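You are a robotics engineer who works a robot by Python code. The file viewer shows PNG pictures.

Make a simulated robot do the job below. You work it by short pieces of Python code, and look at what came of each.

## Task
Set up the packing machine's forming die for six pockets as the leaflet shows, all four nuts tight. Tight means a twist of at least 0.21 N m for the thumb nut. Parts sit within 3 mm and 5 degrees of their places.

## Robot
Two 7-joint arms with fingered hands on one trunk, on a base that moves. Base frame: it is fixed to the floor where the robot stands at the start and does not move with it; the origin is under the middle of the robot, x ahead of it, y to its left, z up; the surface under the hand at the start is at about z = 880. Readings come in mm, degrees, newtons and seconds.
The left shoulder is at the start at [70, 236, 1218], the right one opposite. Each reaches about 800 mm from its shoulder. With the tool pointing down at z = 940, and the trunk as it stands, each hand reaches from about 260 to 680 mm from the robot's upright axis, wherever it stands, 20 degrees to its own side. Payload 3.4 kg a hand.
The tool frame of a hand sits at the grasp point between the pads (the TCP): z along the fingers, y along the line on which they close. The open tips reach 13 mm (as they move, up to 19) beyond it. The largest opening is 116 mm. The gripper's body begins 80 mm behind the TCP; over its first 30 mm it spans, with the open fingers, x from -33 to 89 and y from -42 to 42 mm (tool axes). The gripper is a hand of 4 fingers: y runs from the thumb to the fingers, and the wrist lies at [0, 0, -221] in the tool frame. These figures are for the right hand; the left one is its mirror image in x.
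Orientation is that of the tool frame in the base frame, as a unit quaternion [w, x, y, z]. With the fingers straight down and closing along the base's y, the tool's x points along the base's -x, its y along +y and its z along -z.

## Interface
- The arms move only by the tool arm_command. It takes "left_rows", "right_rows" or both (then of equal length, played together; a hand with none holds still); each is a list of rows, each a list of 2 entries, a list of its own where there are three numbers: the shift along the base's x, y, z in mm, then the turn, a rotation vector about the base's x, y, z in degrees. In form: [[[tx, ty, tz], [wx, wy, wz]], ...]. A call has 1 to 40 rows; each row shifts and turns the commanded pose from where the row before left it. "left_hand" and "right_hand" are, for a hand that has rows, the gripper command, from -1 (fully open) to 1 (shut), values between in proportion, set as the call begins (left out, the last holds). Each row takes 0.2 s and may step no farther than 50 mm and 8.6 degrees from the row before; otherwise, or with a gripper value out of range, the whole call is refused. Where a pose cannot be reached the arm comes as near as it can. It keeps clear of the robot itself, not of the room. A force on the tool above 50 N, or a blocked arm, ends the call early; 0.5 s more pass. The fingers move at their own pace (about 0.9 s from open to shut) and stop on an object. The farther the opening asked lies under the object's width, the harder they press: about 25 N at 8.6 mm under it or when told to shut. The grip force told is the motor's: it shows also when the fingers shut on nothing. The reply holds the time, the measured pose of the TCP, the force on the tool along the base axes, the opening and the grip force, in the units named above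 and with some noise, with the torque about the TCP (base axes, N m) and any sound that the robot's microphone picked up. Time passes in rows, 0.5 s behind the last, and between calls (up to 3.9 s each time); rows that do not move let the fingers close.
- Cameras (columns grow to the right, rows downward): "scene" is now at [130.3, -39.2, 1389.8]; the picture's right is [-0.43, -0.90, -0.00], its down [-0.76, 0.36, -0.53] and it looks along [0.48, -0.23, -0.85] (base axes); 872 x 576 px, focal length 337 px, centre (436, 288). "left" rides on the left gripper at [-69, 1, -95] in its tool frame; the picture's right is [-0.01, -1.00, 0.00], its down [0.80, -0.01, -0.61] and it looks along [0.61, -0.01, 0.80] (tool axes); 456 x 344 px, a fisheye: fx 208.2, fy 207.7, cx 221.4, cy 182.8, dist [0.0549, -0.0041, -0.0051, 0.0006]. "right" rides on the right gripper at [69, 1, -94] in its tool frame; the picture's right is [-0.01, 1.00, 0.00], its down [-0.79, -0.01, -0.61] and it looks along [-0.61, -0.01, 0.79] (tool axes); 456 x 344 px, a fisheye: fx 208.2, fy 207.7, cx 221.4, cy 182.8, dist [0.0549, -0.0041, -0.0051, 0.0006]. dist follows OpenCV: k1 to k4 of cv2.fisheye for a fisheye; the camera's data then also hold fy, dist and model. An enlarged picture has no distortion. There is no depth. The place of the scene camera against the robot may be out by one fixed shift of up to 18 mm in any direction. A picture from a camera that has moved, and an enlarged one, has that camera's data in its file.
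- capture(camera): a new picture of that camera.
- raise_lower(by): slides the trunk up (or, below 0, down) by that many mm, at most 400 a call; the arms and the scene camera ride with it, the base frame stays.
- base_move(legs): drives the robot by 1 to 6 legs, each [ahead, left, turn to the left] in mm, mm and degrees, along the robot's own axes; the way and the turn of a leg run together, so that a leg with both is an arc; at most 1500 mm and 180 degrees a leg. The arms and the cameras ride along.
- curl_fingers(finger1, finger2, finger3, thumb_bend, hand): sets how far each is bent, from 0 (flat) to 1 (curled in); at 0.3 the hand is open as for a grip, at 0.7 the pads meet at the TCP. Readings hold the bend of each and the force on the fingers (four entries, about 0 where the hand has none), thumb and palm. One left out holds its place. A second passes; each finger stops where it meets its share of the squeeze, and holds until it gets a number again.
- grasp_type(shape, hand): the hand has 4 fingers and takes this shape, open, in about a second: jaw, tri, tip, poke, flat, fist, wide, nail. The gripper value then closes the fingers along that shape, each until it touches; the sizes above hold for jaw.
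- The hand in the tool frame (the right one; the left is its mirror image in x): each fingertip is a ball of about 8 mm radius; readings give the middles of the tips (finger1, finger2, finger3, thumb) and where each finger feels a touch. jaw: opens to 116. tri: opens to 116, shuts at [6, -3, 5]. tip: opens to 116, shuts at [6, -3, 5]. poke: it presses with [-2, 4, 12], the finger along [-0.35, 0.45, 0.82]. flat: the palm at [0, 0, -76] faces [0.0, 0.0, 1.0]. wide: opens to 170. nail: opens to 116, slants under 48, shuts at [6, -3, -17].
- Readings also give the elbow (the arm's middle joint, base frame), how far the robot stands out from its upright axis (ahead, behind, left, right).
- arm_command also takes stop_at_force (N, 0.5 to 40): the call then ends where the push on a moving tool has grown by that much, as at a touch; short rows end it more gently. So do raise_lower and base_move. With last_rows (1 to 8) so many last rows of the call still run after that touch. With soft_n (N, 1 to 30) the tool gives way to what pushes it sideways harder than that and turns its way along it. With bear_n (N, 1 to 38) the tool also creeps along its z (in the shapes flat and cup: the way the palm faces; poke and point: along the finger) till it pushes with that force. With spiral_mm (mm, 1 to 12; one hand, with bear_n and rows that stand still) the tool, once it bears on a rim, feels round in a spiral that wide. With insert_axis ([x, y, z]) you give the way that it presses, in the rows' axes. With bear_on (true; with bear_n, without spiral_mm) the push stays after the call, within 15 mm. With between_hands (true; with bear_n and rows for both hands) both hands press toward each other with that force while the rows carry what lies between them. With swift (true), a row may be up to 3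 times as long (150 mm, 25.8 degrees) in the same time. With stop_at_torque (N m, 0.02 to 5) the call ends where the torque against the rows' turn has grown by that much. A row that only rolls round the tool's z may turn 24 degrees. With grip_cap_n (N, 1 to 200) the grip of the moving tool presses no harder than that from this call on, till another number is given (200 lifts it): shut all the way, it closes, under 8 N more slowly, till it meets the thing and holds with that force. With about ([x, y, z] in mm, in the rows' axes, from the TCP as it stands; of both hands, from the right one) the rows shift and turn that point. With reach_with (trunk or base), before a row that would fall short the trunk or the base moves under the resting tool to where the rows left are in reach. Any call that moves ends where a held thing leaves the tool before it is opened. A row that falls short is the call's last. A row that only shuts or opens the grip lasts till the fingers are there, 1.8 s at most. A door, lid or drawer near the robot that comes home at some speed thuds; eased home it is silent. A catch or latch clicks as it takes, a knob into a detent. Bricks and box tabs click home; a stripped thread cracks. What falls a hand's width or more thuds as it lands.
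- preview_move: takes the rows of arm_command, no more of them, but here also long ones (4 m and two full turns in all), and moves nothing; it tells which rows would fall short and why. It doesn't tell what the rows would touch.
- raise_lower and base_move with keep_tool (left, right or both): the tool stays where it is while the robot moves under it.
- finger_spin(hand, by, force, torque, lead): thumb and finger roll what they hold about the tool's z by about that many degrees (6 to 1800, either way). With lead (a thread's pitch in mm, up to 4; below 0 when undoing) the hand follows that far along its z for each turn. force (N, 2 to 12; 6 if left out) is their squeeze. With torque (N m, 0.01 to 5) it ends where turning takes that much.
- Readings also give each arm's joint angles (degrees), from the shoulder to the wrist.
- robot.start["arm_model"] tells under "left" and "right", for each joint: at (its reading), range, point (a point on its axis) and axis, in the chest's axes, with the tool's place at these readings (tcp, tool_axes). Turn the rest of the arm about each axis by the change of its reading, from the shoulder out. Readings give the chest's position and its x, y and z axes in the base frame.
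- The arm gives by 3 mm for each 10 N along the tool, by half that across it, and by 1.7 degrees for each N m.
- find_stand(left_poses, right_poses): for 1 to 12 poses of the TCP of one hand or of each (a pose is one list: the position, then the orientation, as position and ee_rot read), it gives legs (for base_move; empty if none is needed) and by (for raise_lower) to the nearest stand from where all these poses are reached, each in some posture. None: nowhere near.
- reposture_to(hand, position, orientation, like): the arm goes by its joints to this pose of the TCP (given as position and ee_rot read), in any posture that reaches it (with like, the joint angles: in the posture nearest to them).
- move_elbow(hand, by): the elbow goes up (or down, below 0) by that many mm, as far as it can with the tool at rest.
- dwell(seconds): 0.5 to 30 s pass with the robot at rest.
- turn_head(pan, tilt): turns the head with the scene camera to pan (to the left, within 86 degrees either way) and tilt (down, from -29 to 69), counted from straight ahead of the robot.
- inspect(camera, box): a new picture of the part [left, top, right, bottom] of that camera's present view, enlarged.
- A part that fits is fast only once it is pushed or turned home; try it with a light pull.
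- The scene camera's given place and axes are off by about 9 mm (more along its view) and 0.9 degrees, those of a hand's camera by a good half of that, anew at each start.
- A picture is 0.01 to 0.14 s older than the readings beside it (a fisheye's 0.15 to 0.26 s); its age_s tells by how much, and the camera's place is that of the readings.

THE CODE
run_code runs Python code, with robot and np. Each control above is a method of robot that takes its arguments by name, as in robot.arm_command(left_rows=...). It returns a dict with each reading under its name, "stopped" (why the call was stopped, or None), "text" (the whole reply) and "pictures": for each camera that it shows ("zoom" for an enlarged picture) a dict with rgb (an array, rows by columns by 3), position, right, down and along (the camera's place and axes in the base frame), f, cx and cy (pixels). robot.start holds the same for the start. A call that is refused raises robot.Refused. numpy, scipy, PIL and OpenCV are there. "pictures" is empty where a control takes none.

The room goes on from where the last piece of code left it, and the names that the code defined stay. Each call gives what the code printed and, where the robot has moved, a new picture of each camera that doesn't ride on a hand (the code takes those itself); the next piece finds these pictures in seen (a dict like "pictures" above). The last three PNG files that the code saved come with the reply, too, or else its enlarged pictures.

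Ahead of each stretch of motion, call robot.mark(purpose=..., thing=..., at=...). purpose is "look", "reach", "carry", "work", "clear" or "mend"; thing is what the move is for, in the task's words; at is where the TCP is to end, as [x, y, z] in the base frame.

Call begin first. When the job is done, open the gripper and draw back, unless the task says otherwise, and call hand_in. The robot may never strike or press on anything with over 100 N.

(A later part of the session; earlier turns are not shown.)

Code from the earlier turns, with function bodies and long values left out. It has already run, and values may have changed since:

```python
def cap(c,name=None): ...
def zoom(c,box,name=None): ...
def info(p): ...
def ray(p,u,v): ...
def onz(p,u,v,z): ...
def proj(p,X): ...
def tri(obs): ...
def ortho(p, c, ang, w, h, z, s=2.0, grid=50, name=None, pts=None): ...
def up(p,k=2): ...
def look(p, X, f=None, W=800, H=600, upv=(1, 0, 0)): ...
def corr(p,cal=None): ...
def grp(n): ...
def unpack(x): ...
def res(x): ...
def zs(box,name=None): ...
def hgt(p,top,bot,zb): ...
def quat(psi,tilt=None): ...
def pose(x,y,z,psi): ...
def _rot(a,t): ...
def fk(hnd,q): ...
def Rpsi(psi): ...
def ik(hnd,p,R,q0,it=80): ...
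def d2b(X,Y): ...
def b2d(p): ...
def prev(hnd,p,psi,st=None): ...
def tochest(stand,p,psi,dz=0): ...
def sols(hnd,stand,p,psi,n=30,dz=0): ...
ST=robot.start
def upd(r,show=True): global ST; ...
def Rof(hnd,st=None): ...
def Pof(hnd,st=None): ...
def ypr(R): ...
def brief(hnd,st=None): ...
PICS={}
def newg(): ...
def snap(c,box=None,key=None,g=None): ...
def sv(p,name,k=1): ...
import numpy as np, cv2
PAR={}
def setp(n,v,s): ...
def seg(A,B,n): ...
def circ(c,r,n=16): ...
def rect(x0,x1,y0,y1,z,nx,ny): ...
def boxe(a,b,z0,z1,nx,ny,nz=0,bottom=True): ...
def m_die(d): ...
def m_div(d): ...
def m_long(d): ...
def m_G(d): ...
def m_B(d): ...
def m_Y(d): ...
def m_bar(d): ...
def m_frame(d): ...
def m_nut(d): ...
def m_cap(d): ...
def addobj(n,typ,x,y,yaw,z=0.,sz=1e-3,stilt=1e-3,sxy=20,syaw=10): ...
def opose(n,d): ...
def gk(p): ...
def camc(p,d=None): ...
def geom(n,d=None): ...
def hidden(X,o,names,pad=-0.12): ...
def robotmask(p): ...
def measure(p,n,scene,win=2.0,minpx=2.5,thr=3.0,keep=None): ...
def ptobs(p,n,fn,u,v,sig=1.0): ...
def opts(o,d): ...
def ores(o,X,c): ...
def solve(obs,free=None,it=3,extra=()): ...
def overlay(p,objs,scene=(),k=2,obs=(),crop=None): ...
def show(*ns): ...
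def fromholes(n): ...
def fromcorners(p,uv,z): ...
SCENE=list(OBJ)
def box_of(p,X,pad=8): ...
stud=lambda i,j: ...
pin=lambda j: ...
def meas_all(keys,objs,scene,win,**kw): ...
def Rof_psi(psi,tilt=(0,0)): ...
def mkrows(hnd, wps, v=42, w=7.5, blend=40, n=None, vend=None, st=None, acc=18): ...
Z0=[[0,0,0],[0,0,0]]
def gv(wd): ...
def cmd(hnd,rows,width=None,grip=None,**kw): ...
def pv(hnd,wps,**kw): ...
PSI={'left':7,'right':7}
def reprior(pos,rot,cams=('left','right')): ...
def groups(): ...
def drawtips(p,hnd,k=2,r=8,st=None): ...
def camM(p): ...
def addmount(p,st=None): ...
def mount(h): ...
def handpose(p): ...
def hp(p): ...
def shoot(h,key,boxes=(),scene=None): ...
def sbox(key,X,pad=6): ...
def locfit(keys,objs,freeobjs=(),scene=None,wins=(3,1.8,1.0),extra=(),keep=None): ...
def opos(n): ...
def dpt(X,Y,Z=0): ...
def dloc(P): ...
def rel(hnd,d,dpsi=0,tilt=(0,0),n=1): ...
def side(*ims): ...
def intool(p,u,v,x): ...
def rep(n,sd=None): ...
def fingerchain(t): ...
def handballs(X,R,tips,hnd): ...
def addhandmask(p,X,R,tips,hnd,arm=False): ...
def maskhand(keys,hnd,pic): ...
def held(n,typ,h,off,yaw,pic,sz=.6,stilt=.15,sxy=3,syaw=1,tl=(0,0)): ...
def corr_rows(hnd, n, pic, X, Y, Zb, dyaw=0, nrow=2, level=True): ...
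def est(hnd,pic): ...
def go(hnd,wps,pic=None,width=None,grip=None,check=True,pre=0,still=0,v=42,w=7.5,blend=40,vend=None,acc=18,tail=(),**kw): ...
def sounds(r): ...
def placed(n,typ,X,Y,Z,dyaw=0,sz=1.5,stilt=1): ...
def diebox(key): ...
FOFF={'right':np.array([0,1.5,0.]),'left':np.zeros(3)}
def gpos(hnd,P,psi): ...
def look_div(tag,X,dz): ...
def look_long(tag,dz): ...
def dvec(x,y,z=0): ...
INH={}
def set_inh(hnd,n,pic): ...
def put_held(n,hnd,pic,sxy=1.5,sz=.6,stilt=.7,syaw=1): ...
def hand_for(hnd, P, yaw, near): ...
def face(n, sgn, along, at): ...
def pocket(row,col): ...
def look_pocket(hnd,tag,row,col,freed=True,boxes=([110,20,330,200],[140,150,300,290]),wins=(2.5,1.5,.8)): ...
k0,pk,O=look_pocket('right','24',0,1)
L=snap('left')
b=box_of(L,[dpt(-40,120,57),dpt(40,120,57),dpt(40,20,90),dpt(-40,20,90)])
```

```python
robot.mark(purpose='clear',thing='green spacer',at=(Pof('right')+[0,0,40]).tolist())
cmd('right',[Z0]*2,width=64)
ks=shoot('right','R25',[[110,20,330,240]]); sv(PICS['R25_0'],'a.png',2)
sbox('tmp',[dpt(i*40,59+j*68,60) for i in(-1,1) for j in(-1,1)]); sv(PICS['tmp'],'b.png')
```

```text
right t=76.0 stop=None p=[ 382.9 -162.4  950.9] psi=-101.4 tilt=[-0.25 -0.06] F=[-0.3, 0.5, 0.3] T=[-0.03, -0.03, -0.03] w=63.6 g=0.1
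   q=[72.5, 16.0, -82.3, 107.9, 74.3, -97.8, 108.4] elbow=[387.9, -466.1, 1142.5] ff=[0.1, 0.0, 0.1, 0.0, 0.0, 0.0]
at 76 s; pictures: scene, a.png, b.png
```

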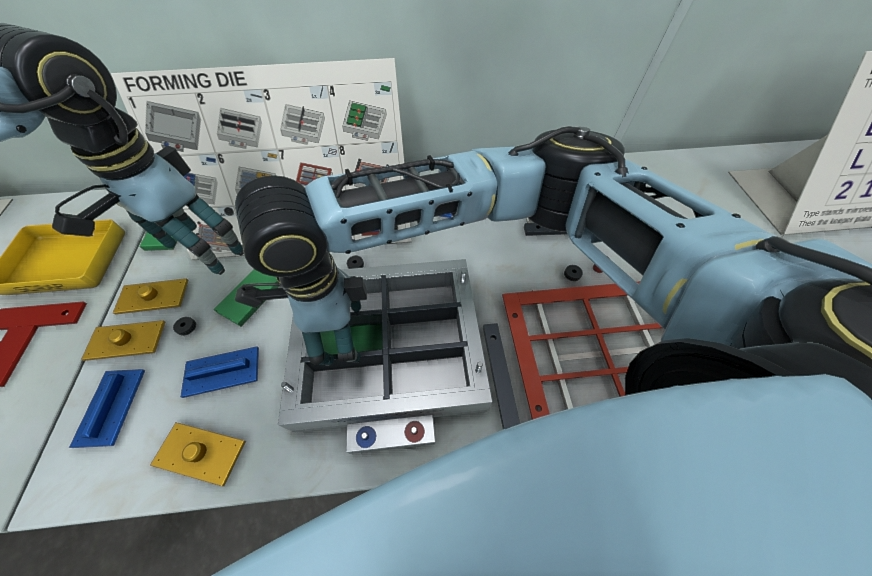

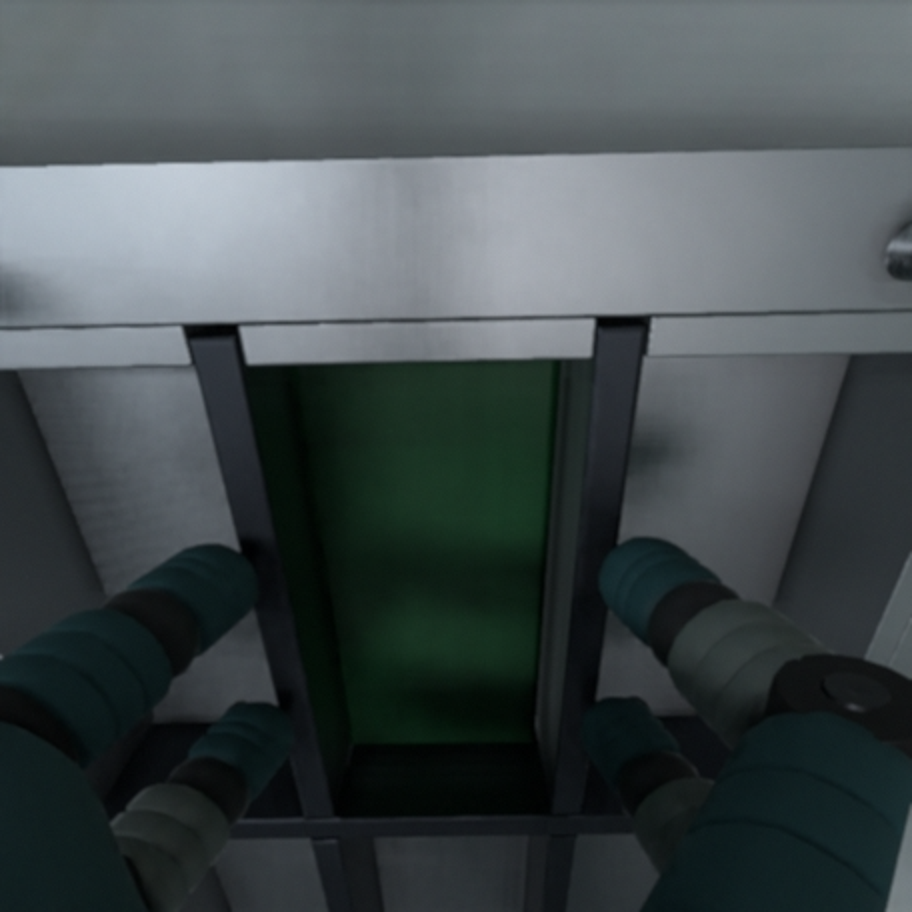

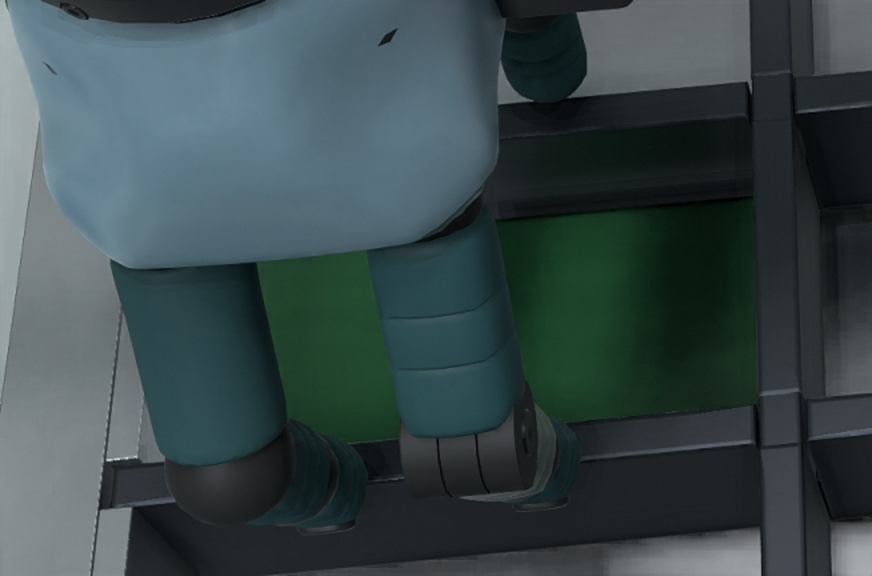

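```python
def go2(L,R,lpic=None,rpic=None,lw=None,rw=None,still=1,lkw={},rkw={},ldelay=0,rdelay=0,**kw):
    a=[Z0]*ldelay+mkrows('left',L,st=est('left',lpic) if lpic else None,**lkw); b=[Z0]*rdelay+mkrows('right',R,st=est('right',rpic) if rpic else None,**rkw); n=max(len(a),len(b))+still
    a+=[Z0]*(n-len(a)); b+=[Z0]*(n-len(b))
    t=robot.preview_move(left_rows=a,right_rows=b)['text']
    if 'fall short' in t: print('NOT RUN:',t[:600]); raise RuntimeError('preview')
    if lw is not None: kw['left_hand']=gv(lw)
    if rw is not None: kw['right_hand']=gv(rw)
    r=upd(robot.arm_command(left_rows=a,right_rows=b,**kw)); PSI['left']=L[-1][3]; PSI['right']=R[-1][3]; brief('left'); brief('right'); sounds(r); return r
def locate(hnd,key,objs,boxes=([130,30,310,210],),free=(),wins=(3,1.8,1.0),scene=None):
    ks=shoot(hnd,key,boxes); maskhand(ks,hnd,key); objs=[n for n in objs if n in SCENE]
    O,sd=locfit(ks,objs,wins=wins,scene=scene)
    if free: O,sd=locfit(ks,objs,free,wins=(1.5,.8),scene=scene)
    return hp(PICS[key])
h=locate('right','R25',['die','d1','d2','d3']); hl=locate('left','L25',['G1','B2','nutL','Y1','G2','die'])
print(h,hl)
placed('g_mid','G',.4,59,14.3)
TB=opos('B3'); psB=PAR['B3.yaw']+90; TG=opos('G1'); psG=PAR['G1.yaw']+90
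GB=gpos('right',TB+[0,0,50],psB); print(GB,psB,TG,psG)
robot.mark(purpose='reach',thing='green spacer (left hand) and blue insert (right hand)',at=(TG+[0,0,16]).tolist())
go2([(TG[0],TG[1],TG[2]+42,psG)],[(h[0],h[1],995,h[3]),(520,-370,1000,-55),(GB[0],GB[1],990,psB),(*GB,psB)],'L25','R25',lw=72,rw=26,lkw=dict(v=14,acc=8,vend=6),rkw=dict(blend=[25,60,30],vend=8),ldelay=8)
h=locate('right','R26',['B3','nutBR','capB','barB','die']); hl=locate('left','L26',['G1','B2','nutL','Y1','Y2','die'])
print(Rof_psi(psB).inv().apply(h[:3]-TB),h[3:],Rof_psi(psG).inv().apply(hl[:3]-TG),hl[3:])
side(overlay(PICS['L26'],SCENE),overlay(PICS['R26'],SCENE)).save('a.png'); sv(PICS['R26_0'],'b.png',2)
```

```text
[ 382.31 -163.24  951.58 -101.45   -0.16   -0.09] [ 535.23   -6.63 1030.47  134.4     0.06    0.37]
[ 669.34 -411.01  930.12] -27.652275034670268 [536.26  -9.58 878.42] 134.28117215060848
left t=80.7 stop=None p=[536.5 -10.6 920.4] psi=134.5 tilt=[ 0.06 -0.15] F=[-0.1, 0.1, -1.0] T=[0.01, 0.02, 0.01] w=71.7 g=0.0
   q=[100.9, 27.9, -120.2, 81.7, -76.1, 66.9, 85.8] elbow=[298.8, 154.6, 1255.4] ff=[0.0, 0.1, 0.0, 0.1, 0.1, 0.0]
right t=80.7 stop=None p=[ 671.7 -410.   929.7] psi=-28.1 tilt=[0.06 0.22] F=[-0.2, -0.7, -0.2] T=[-0.01, -0.02, 0.02] w=26.0 g=0.0
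   q=[77.1, 28.3, -76.3, 49.0, 76.7, -87.9, -35.1] elbow=[383.9, -524.1, 1173.3] ff=[0.0, 0.0, 0.0, 0.0, 0.1, 0.1]
[ -3.27  -1.89 -51.82] [-28.34   0.14   0.23] [  1.14   0.5  -41.37] [134.46   0.01  -0.06]
at 81 s; pictures: scene, a.png, b.png
```

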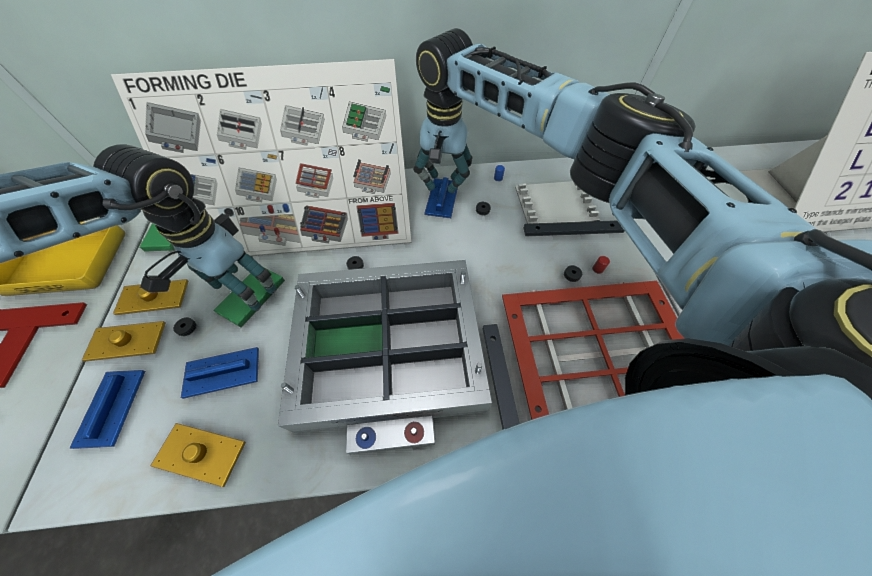

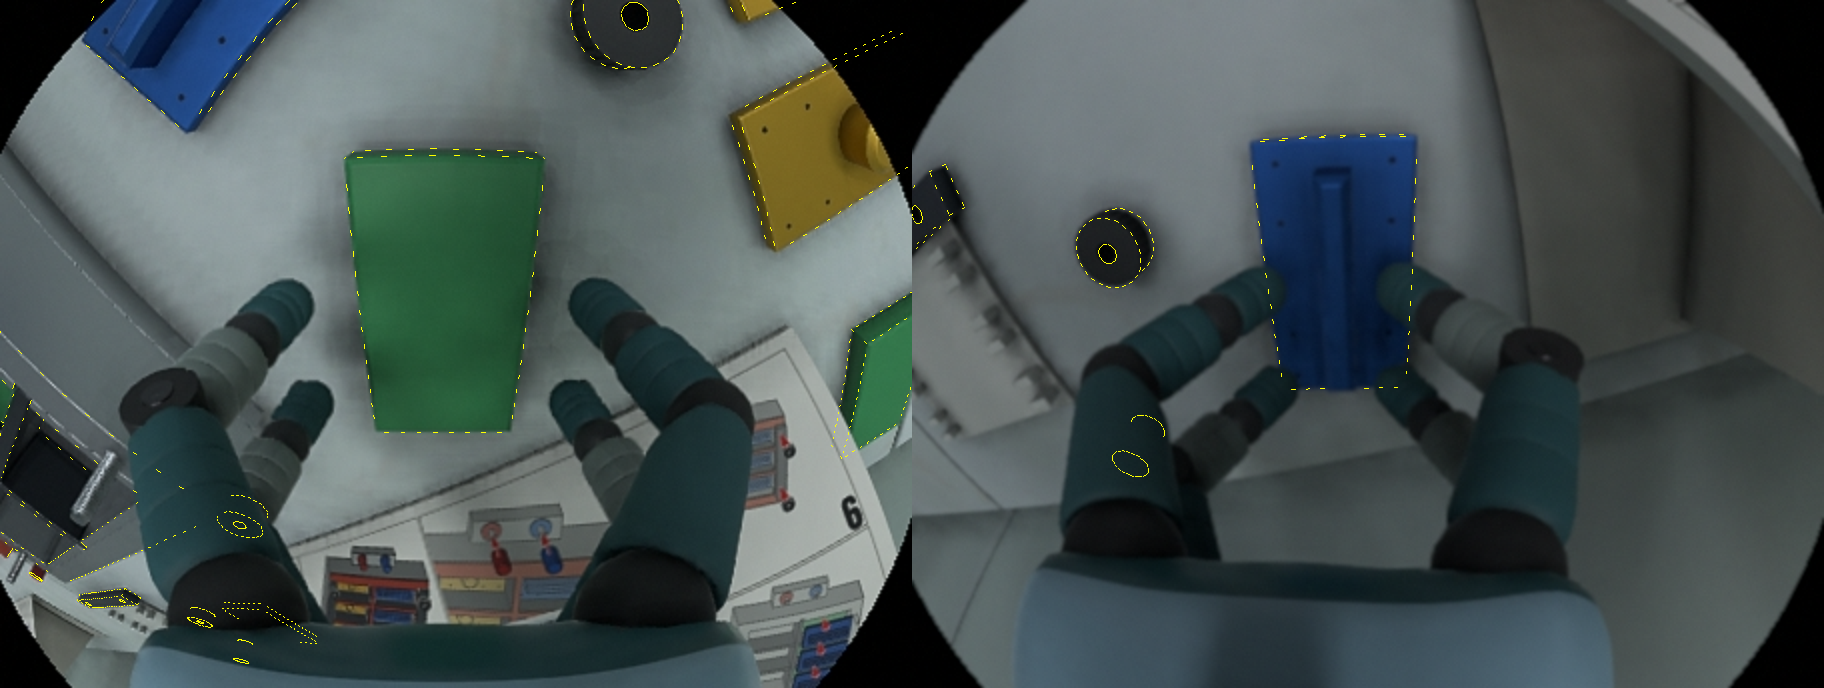

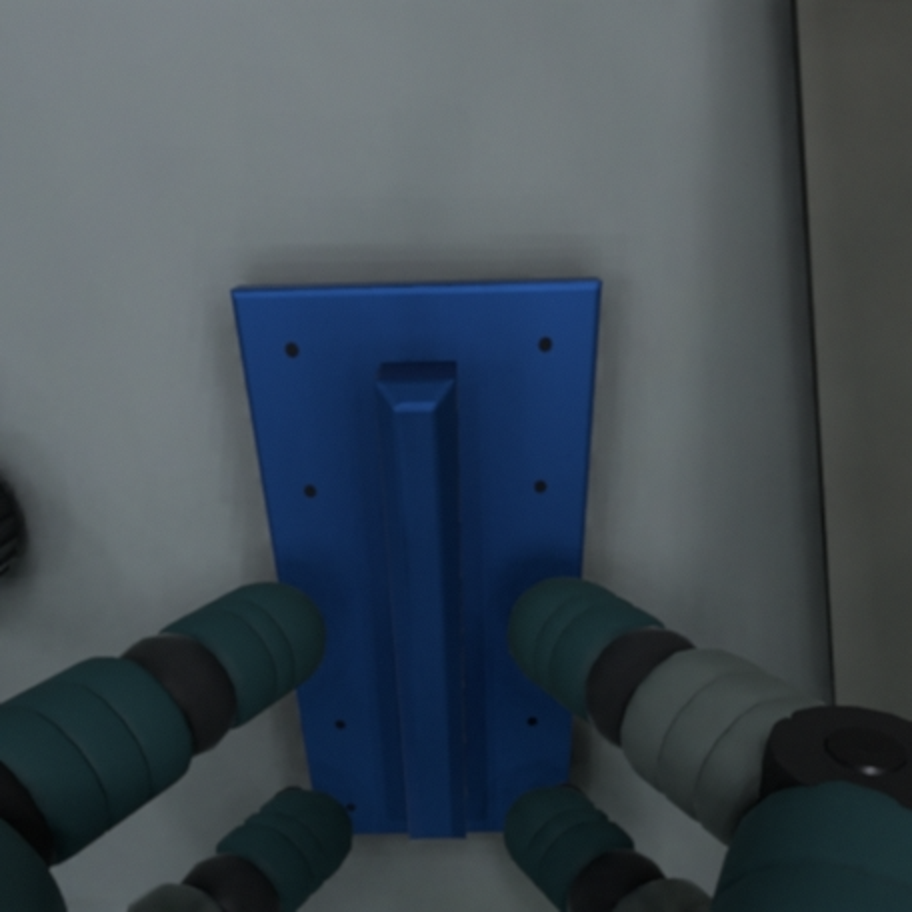

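```python
def oloc(n,X):
    R,t=opose(n,PAR.get); return R.T@(X-t)
a,b=camc(PICS['Z9']),camc(PICS['R26_0'])
for nm,p,q in [('base R',(310,297),(380,364)),('base L',(279,296),(456,362)),('sh R',(313,267),(377,380)),('sh L',(280,266),(457,378)),('top R',(305,254),(394,408)),('top L',(288,254),(437,407))]:
    X,e=tri([(a,*p),(b,q[0]/2,q[1]/2)]); print(nm,oloc('B3',X),np.array(e))
for n,p,q in [('Y2',(268,300),(332/2,411/2)),('Y1',(300,205),(311/2,156/2)),('Y3',(515,499),(684/2,833/2))]:
    X,e=tri([(camc(PICS['Z4']),*p),(camc(PICS['ZL2']),*q)]); print(n,oloc(n,X),np.array(e))
s=snap('scene',box_of(snap('scene'),[opos('Y3')+[40,40,0],opos('Y3')+[-40,-40,30]]),'tmp'); sv(s,'a.png')
hl=hp(PICS['L26'])
go('left',[(TG[0],TG[1],TG[2]+22,psG)],pic='L26',v=8,acc=8,vend=5,tail=[[[0,0,-2],[0,0,0]]]*7,stop_at_force=3)
hl=locate('left','L27',['G1','B2','nutL','Y1','die']); print(Rof_psi(psG).inv().apply(hl[:3]-TG),hl[3:]); overlay(PICS['L27'],SCENE).save('b.png')
```

```text
base R [  6.21 -43.9    7.  ] [0.07 0.07]
base L [ -5.69 -43.93   7.05] [0.32 0.32]
sh R [  5.45 -44.15  20.83] [0.06 0.06]
sh L [ -6.49 -44.09  20.73] [0.18 0.18]
top R [  2.58 -40.93  23.95] [0.34 0.34]
top L [ -3.66 -40.82  23.6 ] [0.33 0.33]
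Y2 [ 0.3   0.17 19.84] [0.71 0.71]
Y1 [-0.39 -0.25 20.52] [1.09 1.09]
Y3 [ 1.72  1.39 17.93] [0.36 0.36]
left t=83.3 stop=stopped in row 10 (left hand): the force on the tool changed by as much as was asked; the commanded pose now lies on the row's line, as far along as the tool got p=[535.2  -8.9 894.6] psi=134.5 tilt=[ 0.06 -0.15] F=[-0.4, 0.5, -0.3] T=[0.01, 0.02, 0.0] w=71.8 g=0.1
   q=[97.8, 27.1, -121.1, 80.1, -77.6, 64.4, 85.7] elbow=[305.3, 149.5, 1241.6] ff=[0.1, 0.0, 0.1, 0.0, 0.0, 0.0]
[ -0.44   0.31 -14.75] [134.48   0.06  -0.02]
at 83 s; pictures: scene, a.png, b.png
```

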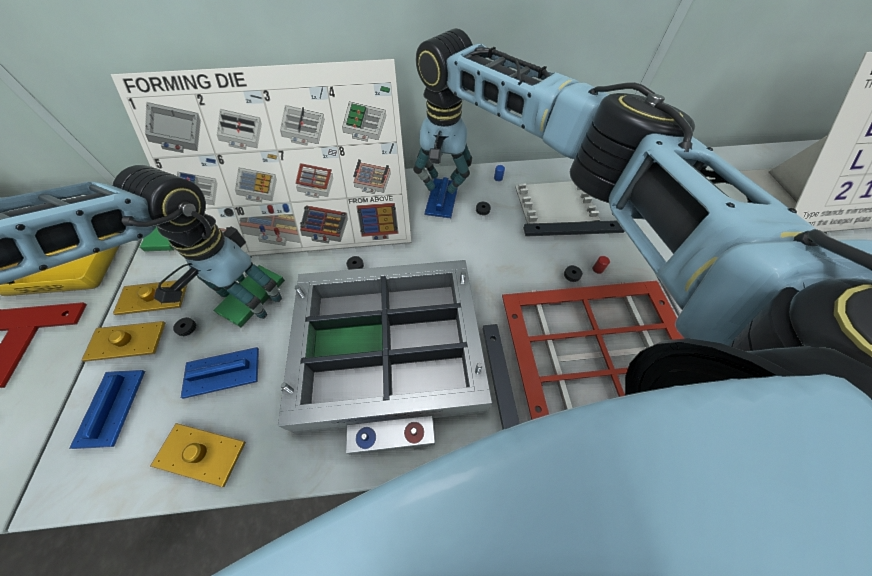

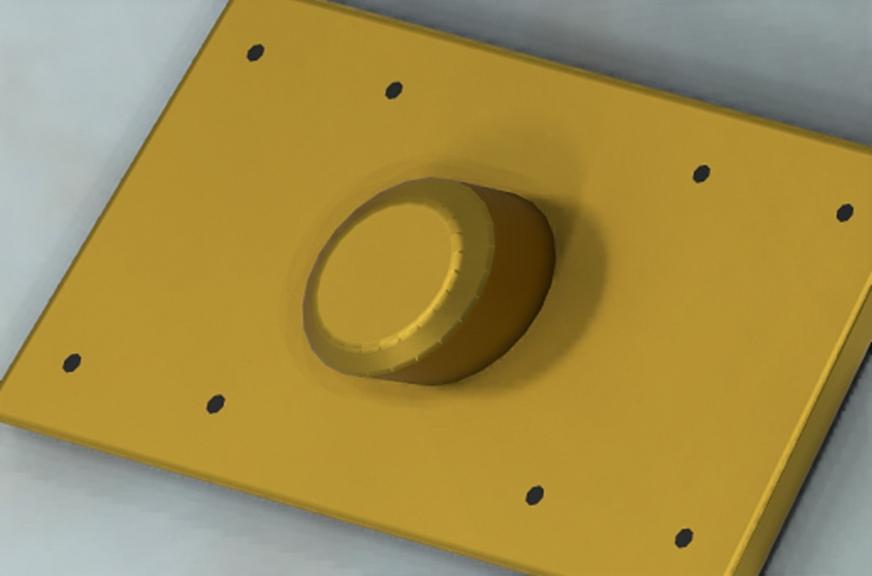

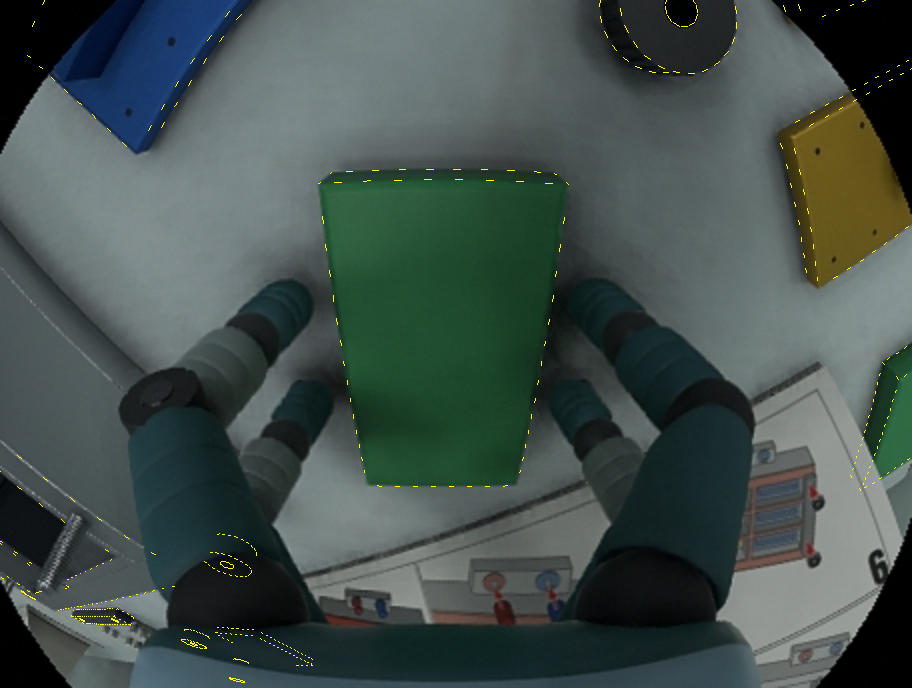

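```python
setp('B.rb',44,.5); setp('B.rh',18,.5); setp('Y.rh',14,1)
FOFF['left']=np.array([0,.9,0.]); FOFF['right']=np.array([0,1.8,0.])
GB=gpos('right',TB+[0,0,23.7],psB); GG=gpos('left',TG+[0,0,17.2],psG)
robot.mark(purpose='reach',thing='green spacer (left hand) and blue insert (right hand)',at=GG.tolist())
go2([(*GG,psG)],[(*GB,psB)],'L27','R26',lkw=dict(v=3,acc=3),rkw=dict(v=9,acc=7,vend=4),still=1)
h=locate('right','R28',['B3','nutBR','capB','barB']); hl=locate('left','L28',['G1','B2','nutL','Y1','die'])
print(Rof_psi(psB).inv().apply(h[:3]-TB),h[3:],Rof_psi(psG).inv().apply(hl[:3]-TG),hl[3:])
if abs(h[2]-GB[2])<1.5 and abs(hl[2]-GG[2])<1.0:
    r=upd(robot.arm_command(left_rows=[Z0],right_rows=[Z0],left_hand=1,right_hand=1,grip_cap_n=14)); brief('left'); brief('right')
    h=locate('right','R29',['B3','nutBR','capB','barB'],free=['B3']); hl=locate('left','L29',['G1','B2','nutL','Y1','die'],free=['G1'])
    set_inh('left','G1','L29'); set_inh('right','B3','R29'); print(INH['left'][2],INH['right'][2],ST['left_touch'],ST['right_touch'])
    side(overlay(PICS['L29'],SCENE),overlay(PICS['R29'],SCENE)).save('a.png')
```

```text
left t=84.6 stop=None p=[537.2  -8.4 895.1] psi=133.9 tilt=[-0. -0.] F=[-0.4, -0.2, 0.4] T=[0.01, -0.01, 0.03] w=71.8 g=0.0
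   q=[97.9, 26.9, -120.9, 79.8, -77.4, 64.7, 84.9] elbow=[305.4, 149.6, 1241.5] ff=[0.1, 0.1, 0.1, 0.0, 0.0, 0.1]
right t=84.6 stop=None p=[ 669.2 -408.2  903.4] psi=-27.4 tilt=[-0.08 -0.33] F=[-0.5, -0.9, -0.2] T=[-0.02, 0.03, 0.01] w=26.0 g=0.0
   q=[74.3, 27.7, -76.6, 48.6, 75.5, -84.8, -35.5] elbow=[380.8, -520.0, 1160.7] ff=[0.0, 0.0, 0.0, 0.0, 0.0, 0.0]
[  0.64  -1.5  -24.43] [-27.42  -0.05  -0.24] [  0.25  -0.47 -16.74] [133.96   0.07   0.02]
left t=86.1 stop=None p=[537.3  -8.4 894.8] psi=133.9 tilt=[-0.11  0.04] F=[0.4, 0.4, 0.7] T=[-0.07, -0.01, 0.05] w=51.0 g=13.7
   q=[97.9, 27.0, -120.9, 79.8, -77.4, 64.6, 84.9] elbow=[303.9, 150.0, 1241.9] ff=[12.6, 12.6, 12.0, 0.0, 13.4, 0.0]
right t=86.1 stop=None p=[ 669.2 -408.   902.9] psi=-27.4 tilt=[-0.08 -0.33] F=[0.3, 0.4, -0.7] T=[0.0, 0.01, 0.02] w=8.2 g=13.6
   q=[74.2, 27.8, -76.6, 48.7, 75.5, -84.8, -35.5] elbow=[383.1, -521.5, 1158.3] ff=[12.5, 12.5, 11.6, 0.1, 13.2, 0.1]
[-0.08  0.58 16.36] [-0.98  1.19 23.53] [[-19.2, 28.9, 5.3], [19.0, 29.4, 4.8], [19.3, -28.5, 3.3], [-18.3, -27.6, 4.4]] [[19.3, 6.4, 3.5], [-18.1, 5.2, 4.1], [-19.3, -7.0, 3.8], [18.6, -5.5, 3.9]]
at 86 s; pictures: scene, a.png
```

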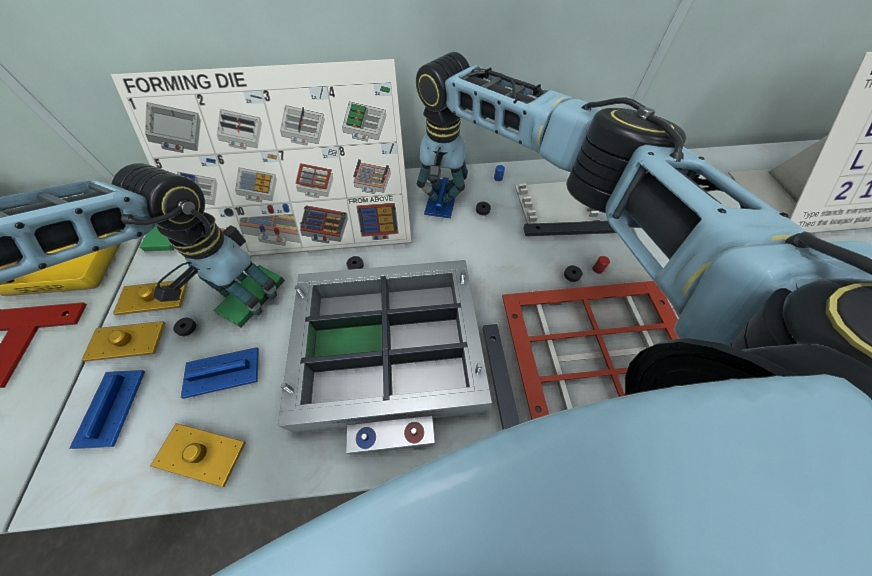

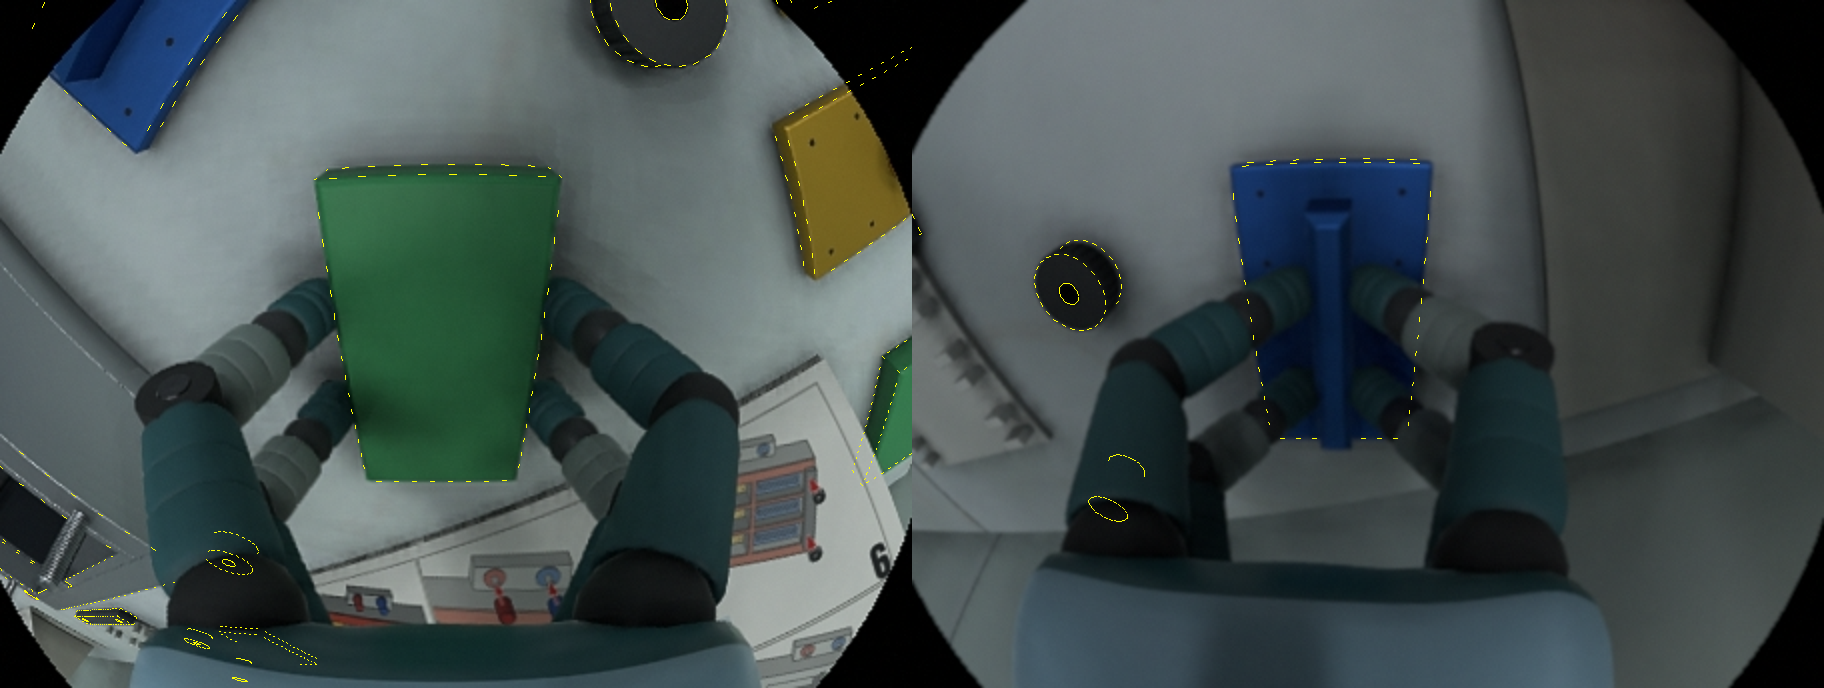

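```python
SCENE.remove('G1'); SCENE.remove('B3')
pk=pocket(1,1); W=hand_for('left',dpt(pk[0],pk[1],PAR['die.H']+6),PAR['die.yaw'],79); print(pk,W)
robot.mark(purpose='carry',thing='green spacer',at=(W[:3]-[0,0,6]).tolist())
go2([(hl[0],hl[1],995,hl[3]),(W[0],W[1],995,*W[3:]),tuple(W)],[(h[0],h[1],1010,h[3]),(452,-435,1010,-83)],'L29','R29',lkw=dict(blend=[30,25],vend=8),rkw=dict(blend=50),still=2)
k0,pk,O=look_pocket('left','30',1,1)
```

```text
(np.float64(66.16606792692703), np.float64(58.85006441294778), np.float64(57.8985433498681), np.float64(110.55488760826883)) [ 448.79 -178.02  958.03   78.22    0.05   -0.02]
left t=89.8 stop=None p=[ 447.6 -179.4  958.5] psi=78.1 tilt=[-0.07  0.09] F=[0.1, 0.2, -1.5] T=[0.04, 0.03, 0.0] w=51.0 g=13.7
   q=[103.3, 13.3, -111.1, 96.2, -78.5, 71.0, 59.5] elbow=[325.6, 90.8, 1273.6] ff=[12.4, 12.5, 11.8, 0.0, 13.2, 0.0]
right t=89.8 stop=None p=[ 452.7 -434.  1011.1] psi=-83.0 tilt=[0.4  0.11] F=[1.2, -0.2, -1.9] T=[-0.01, -0.01, 0.03] w=8.1 g=13.8
   q=[72.5, 69.5, -68.4, 123.3, 87.8, -97.2, 52.7] elbow=[272.2, -680.3, 1193.6] ff=[12.8, 12.1, 11.8, 0.0, 13.2, 0.0]
H in die [65.92 57.26 63.66] dyaw -0.08 rx -0.25 ry -0.21 sd [np.float64(0.08), np.float64(0.06), np.float64(0.13), np.float64(0.08), np.float64(0.14), np.float64(0.22)]
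pocket [ 66.11  58.86  58.01 110.53] off [-0.19 -1.6 ] hand [66.54 57.33 80.29] [78.14 -0.02  0.13]
in hand [ 0.06  0.59 16.63] d [array([33.18,  0.  , 14.73]), array([-33.26,  -0.  ,  14.68]), array([ 1.43, -0.34, 14.98])]
at 90 s; pictures: scene, a.png, b.png
```

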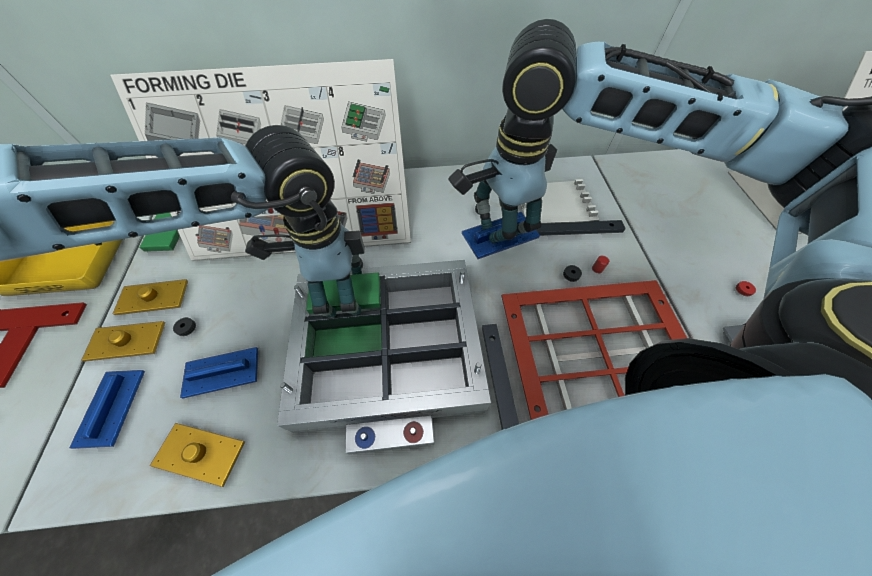

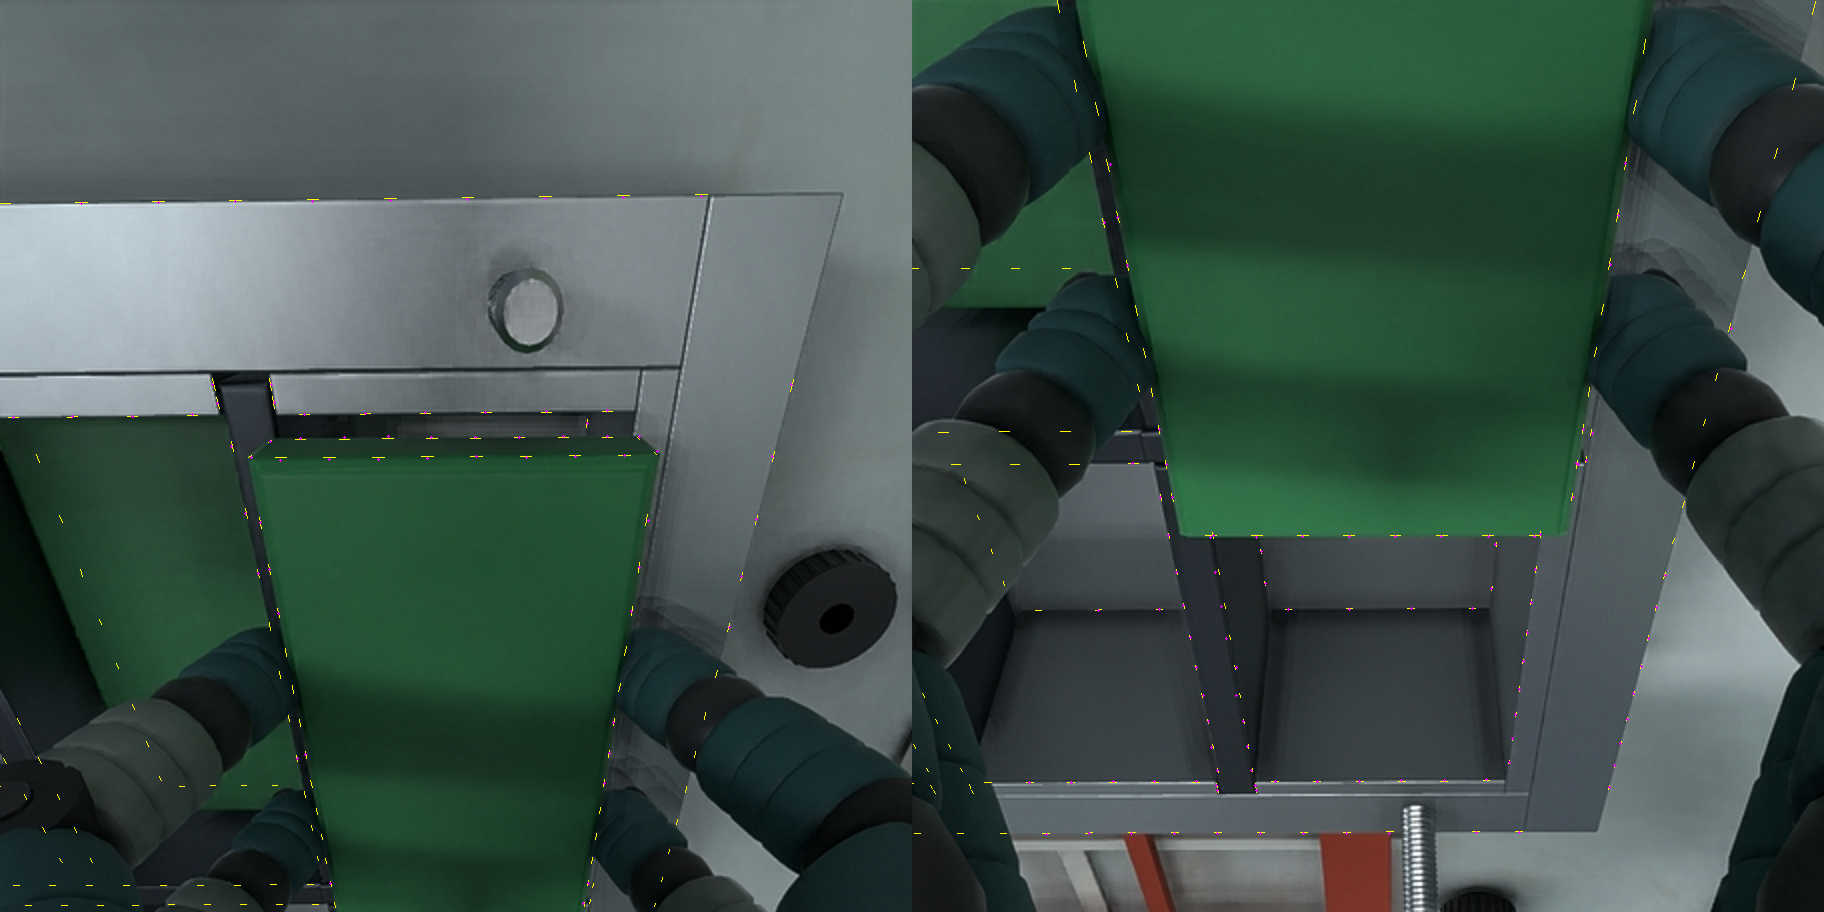

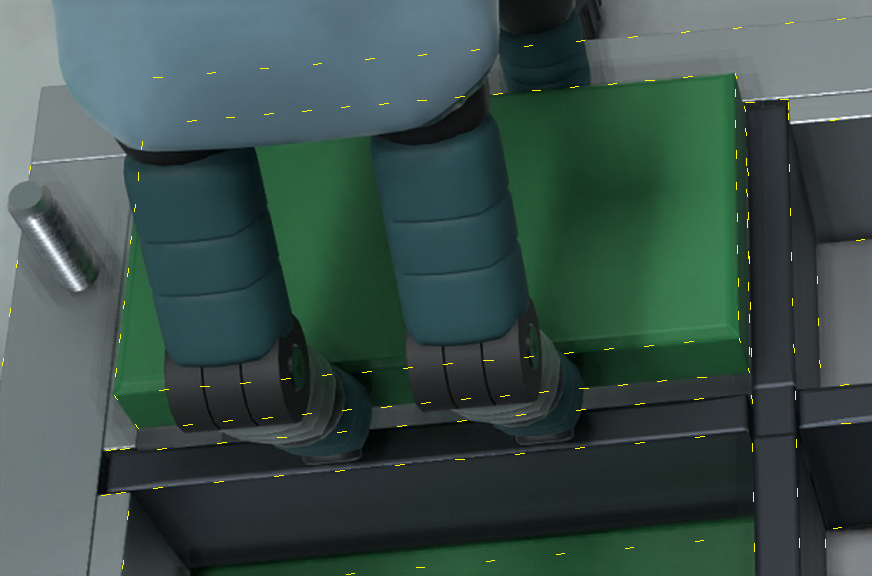

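```python
rows=corr_rows('left','H',k0,pk[0],pk[1],PAR['die.H']+2.5,level=False)+[[[0,0,-1.3],[0,0,0]]]*5
cmd('left',rows,stop_at_force=4)
k0,pk,O=look_pocket('left','31',1,1)
```

```text
corr [ 0.51  1.53 -3.92] [0.   0.   0.08]
left t=91.6 stop=stopped in row 7 (left hand): the force on the tool changed by as much as was asked; the commanded pose now lies on the row's line, as far along as the tool got p=[ 448.8 -176.5  952.4] psi=78.1 tilt=[-0.25 -0.06] F=[-0.2, -0.8, -1.3] T=[0.01, -0.02, -0.01] w=51.0 g=14.0
   q=[102.6, 13.4, -111.6, 95.9, -79.1, 70.4, 59.2] elbow=[326.4, 87.7, 1270.5] ff=[12.8, 12.9, 13.5, 0.1, 12.8, 0.0]
H in die [66.79 59.75 57.91] dyaw -0.03 rx -0.19 ry -0.19 sd [np.float64(0.07), np.float64(0.06), np.float64(0.13), np.float64(0.08), np.float64(0.13), np.float64(0.21)]
pocket [ 66.18  58.9   57.88 110.45] off [0.61 0.84] hand [67.35 59.77 74.16] [78.12 -0.06  0.09]
in hand [ 0.    0.54 16.25] d [array([33.21,  0.  , 14.51]), array([-33.27,  -0.  ,  14.63]), array([ 1.09, -0.35, 15.03])]
at 92 s; pictures: scene, a.png, b.png
```

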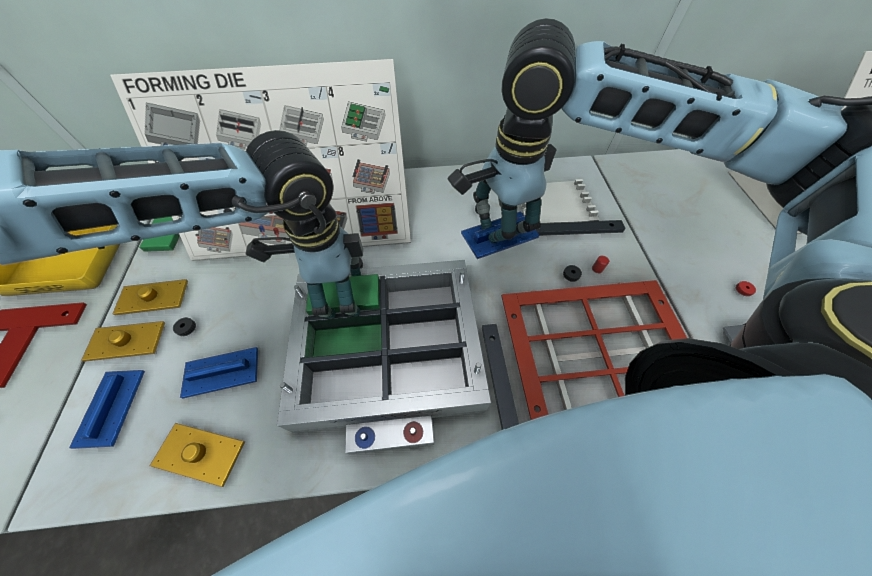

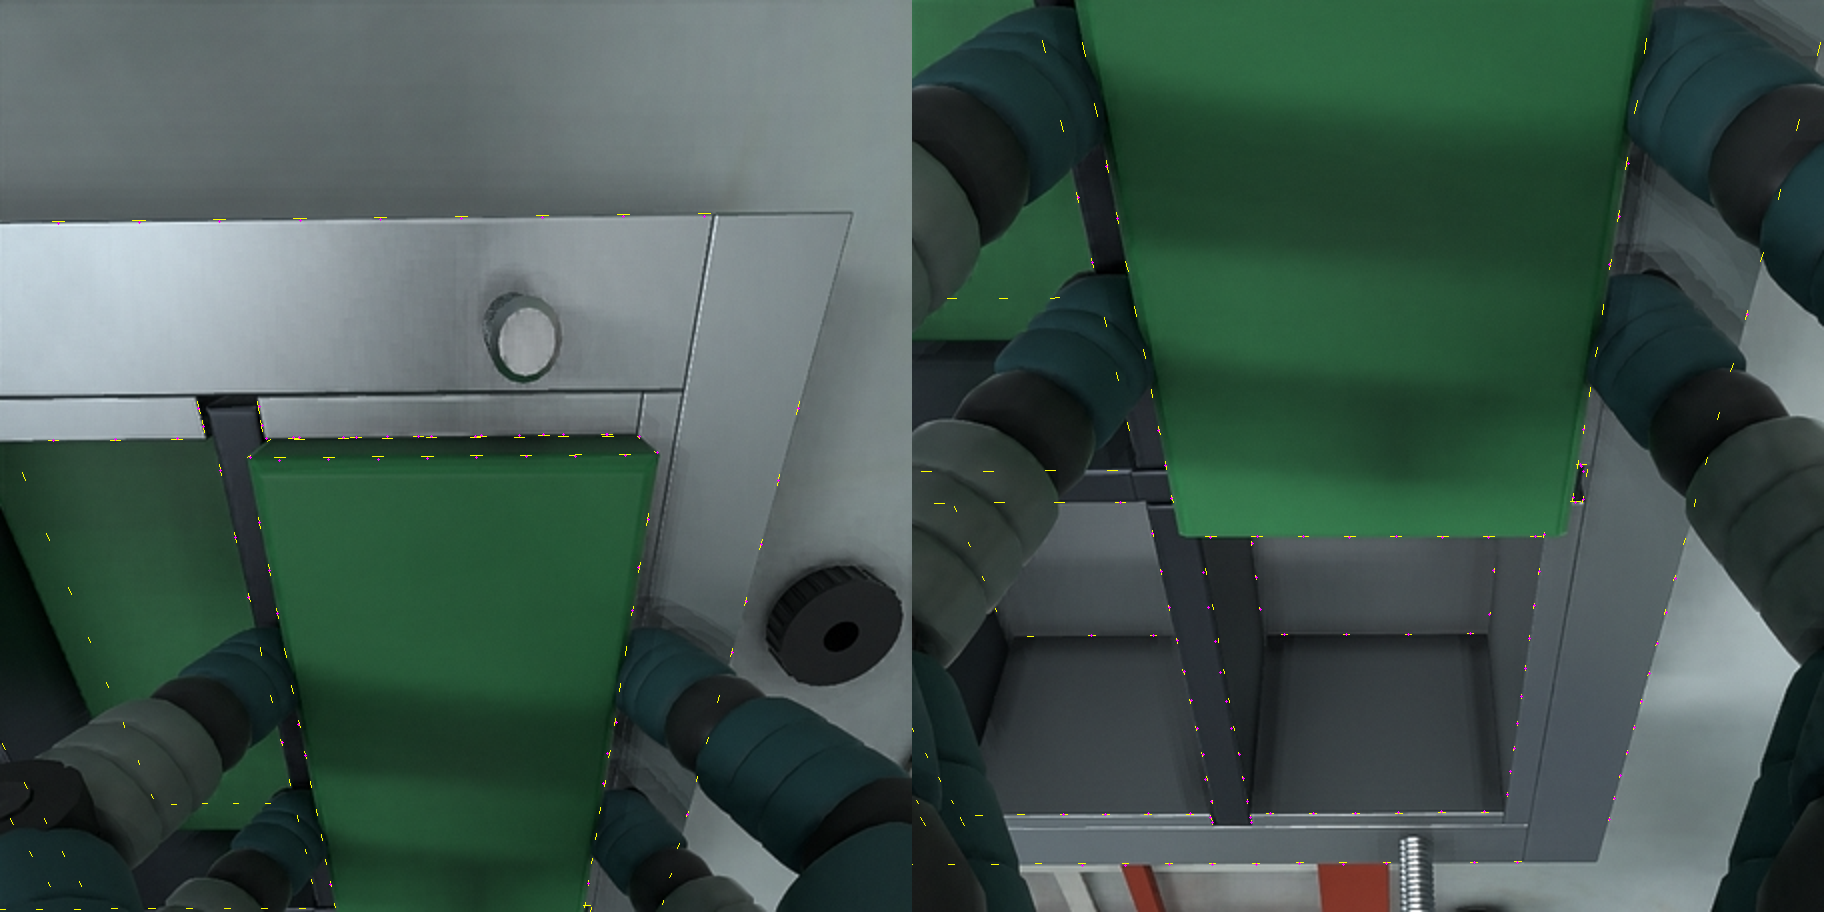

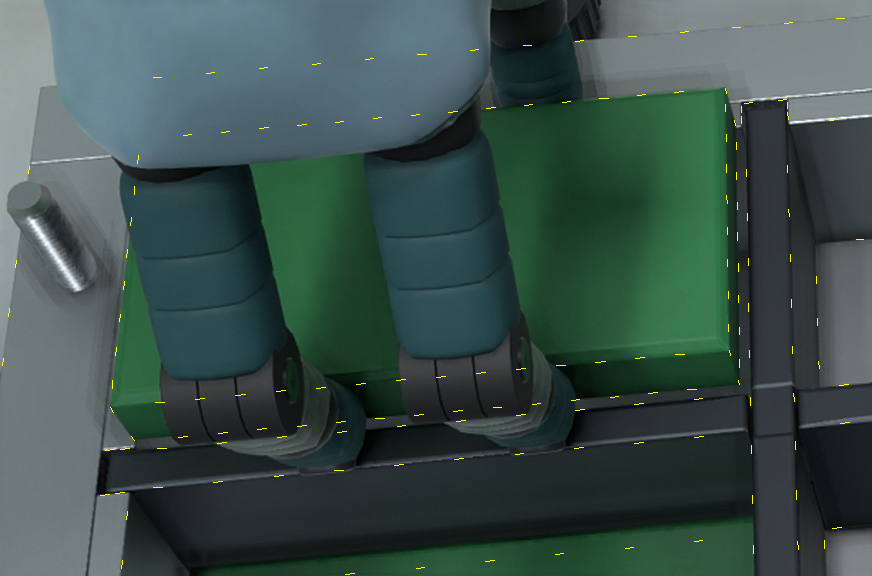

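```python
e=dloc(opos('H'))[:2]-pk[:2]
cmd('left',rel('left',dvec(-e[0],-e[1],0))+rel('left',[0,0,-1.6])+[Z0]*2)
k0,pk,O=look_pocket('left','32',1,1); e=dloc(opos('H'))[:2]-pk[:2]
if abs(e[0])<.5 and abs(e[1])<.7:
    robot.mark(purpose='clear',thing='green spacer',at=(Pof('left')+[0,0,40]).tolist())
    cmd('left',[Z0]*2,width=66)
    hl=locate('left','L33',['die','d1','d2','d3'],boxes=[[110,20,330,240]]); sv(PICS['L33_0'],'c.png',2)
```

```text
left t=92.5 stop=None p=[ 448.6 -178.7  952.5] psi=78.2 tilt=[-0.25 -0.06] F=[0.4, 2.0, 4.0] T=[0.02, -0.03, 0.04] w=51.2 g=13.7
   q=[102.6, 13.2, -111.6, 96.0, -79.2, 70.4, 59.6] elbow=[326.4, 87.7, 1270.5] ff=[14.5, 13.0, 16.0, 0.0, 13.0, 0.0]
H in die [66.32 58.83 57.57] dyaw -0.05 rx -0.16 ry -0.31 sd [np.float64(0.08), np.float64(0.06), np.float64(0.13), np.float64(0.08), np.float64(0.14), np.float64(0.23)]
pocket [ 65.98  58.88  58.28 110.49] off [ 0.34 -0.05] hand [67.   58.69 74.06] [78.22 -0.09  0.03]
in hand [-0.16  0.68 16.49] d [array([33.08, -0.  , 14.69]), array([-33.23,  -0.  ,  14.7 ]), array([ 1.14, -0.33, 14.99])]
left t=94.6 stop=None p=[ 448.6 -178.7  952.8] psi=78.1 tilt=[-0.25 -0.06] F=[-0.5, 0.6, 1.8] T=[0.05, -0.12, 0.01] w=67.1 g=0.0
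   q=[102.6, 13.3, -111.5, 96.0, -79.2, 70.4, 59.5] elbow=[326.2, 89.7, 1272.9] ff=[0.0, 0.0, 0.0, 0.1, 1.9, 0.0]
at 95 s; pictures: scene, a.png, b.png, c.png
```

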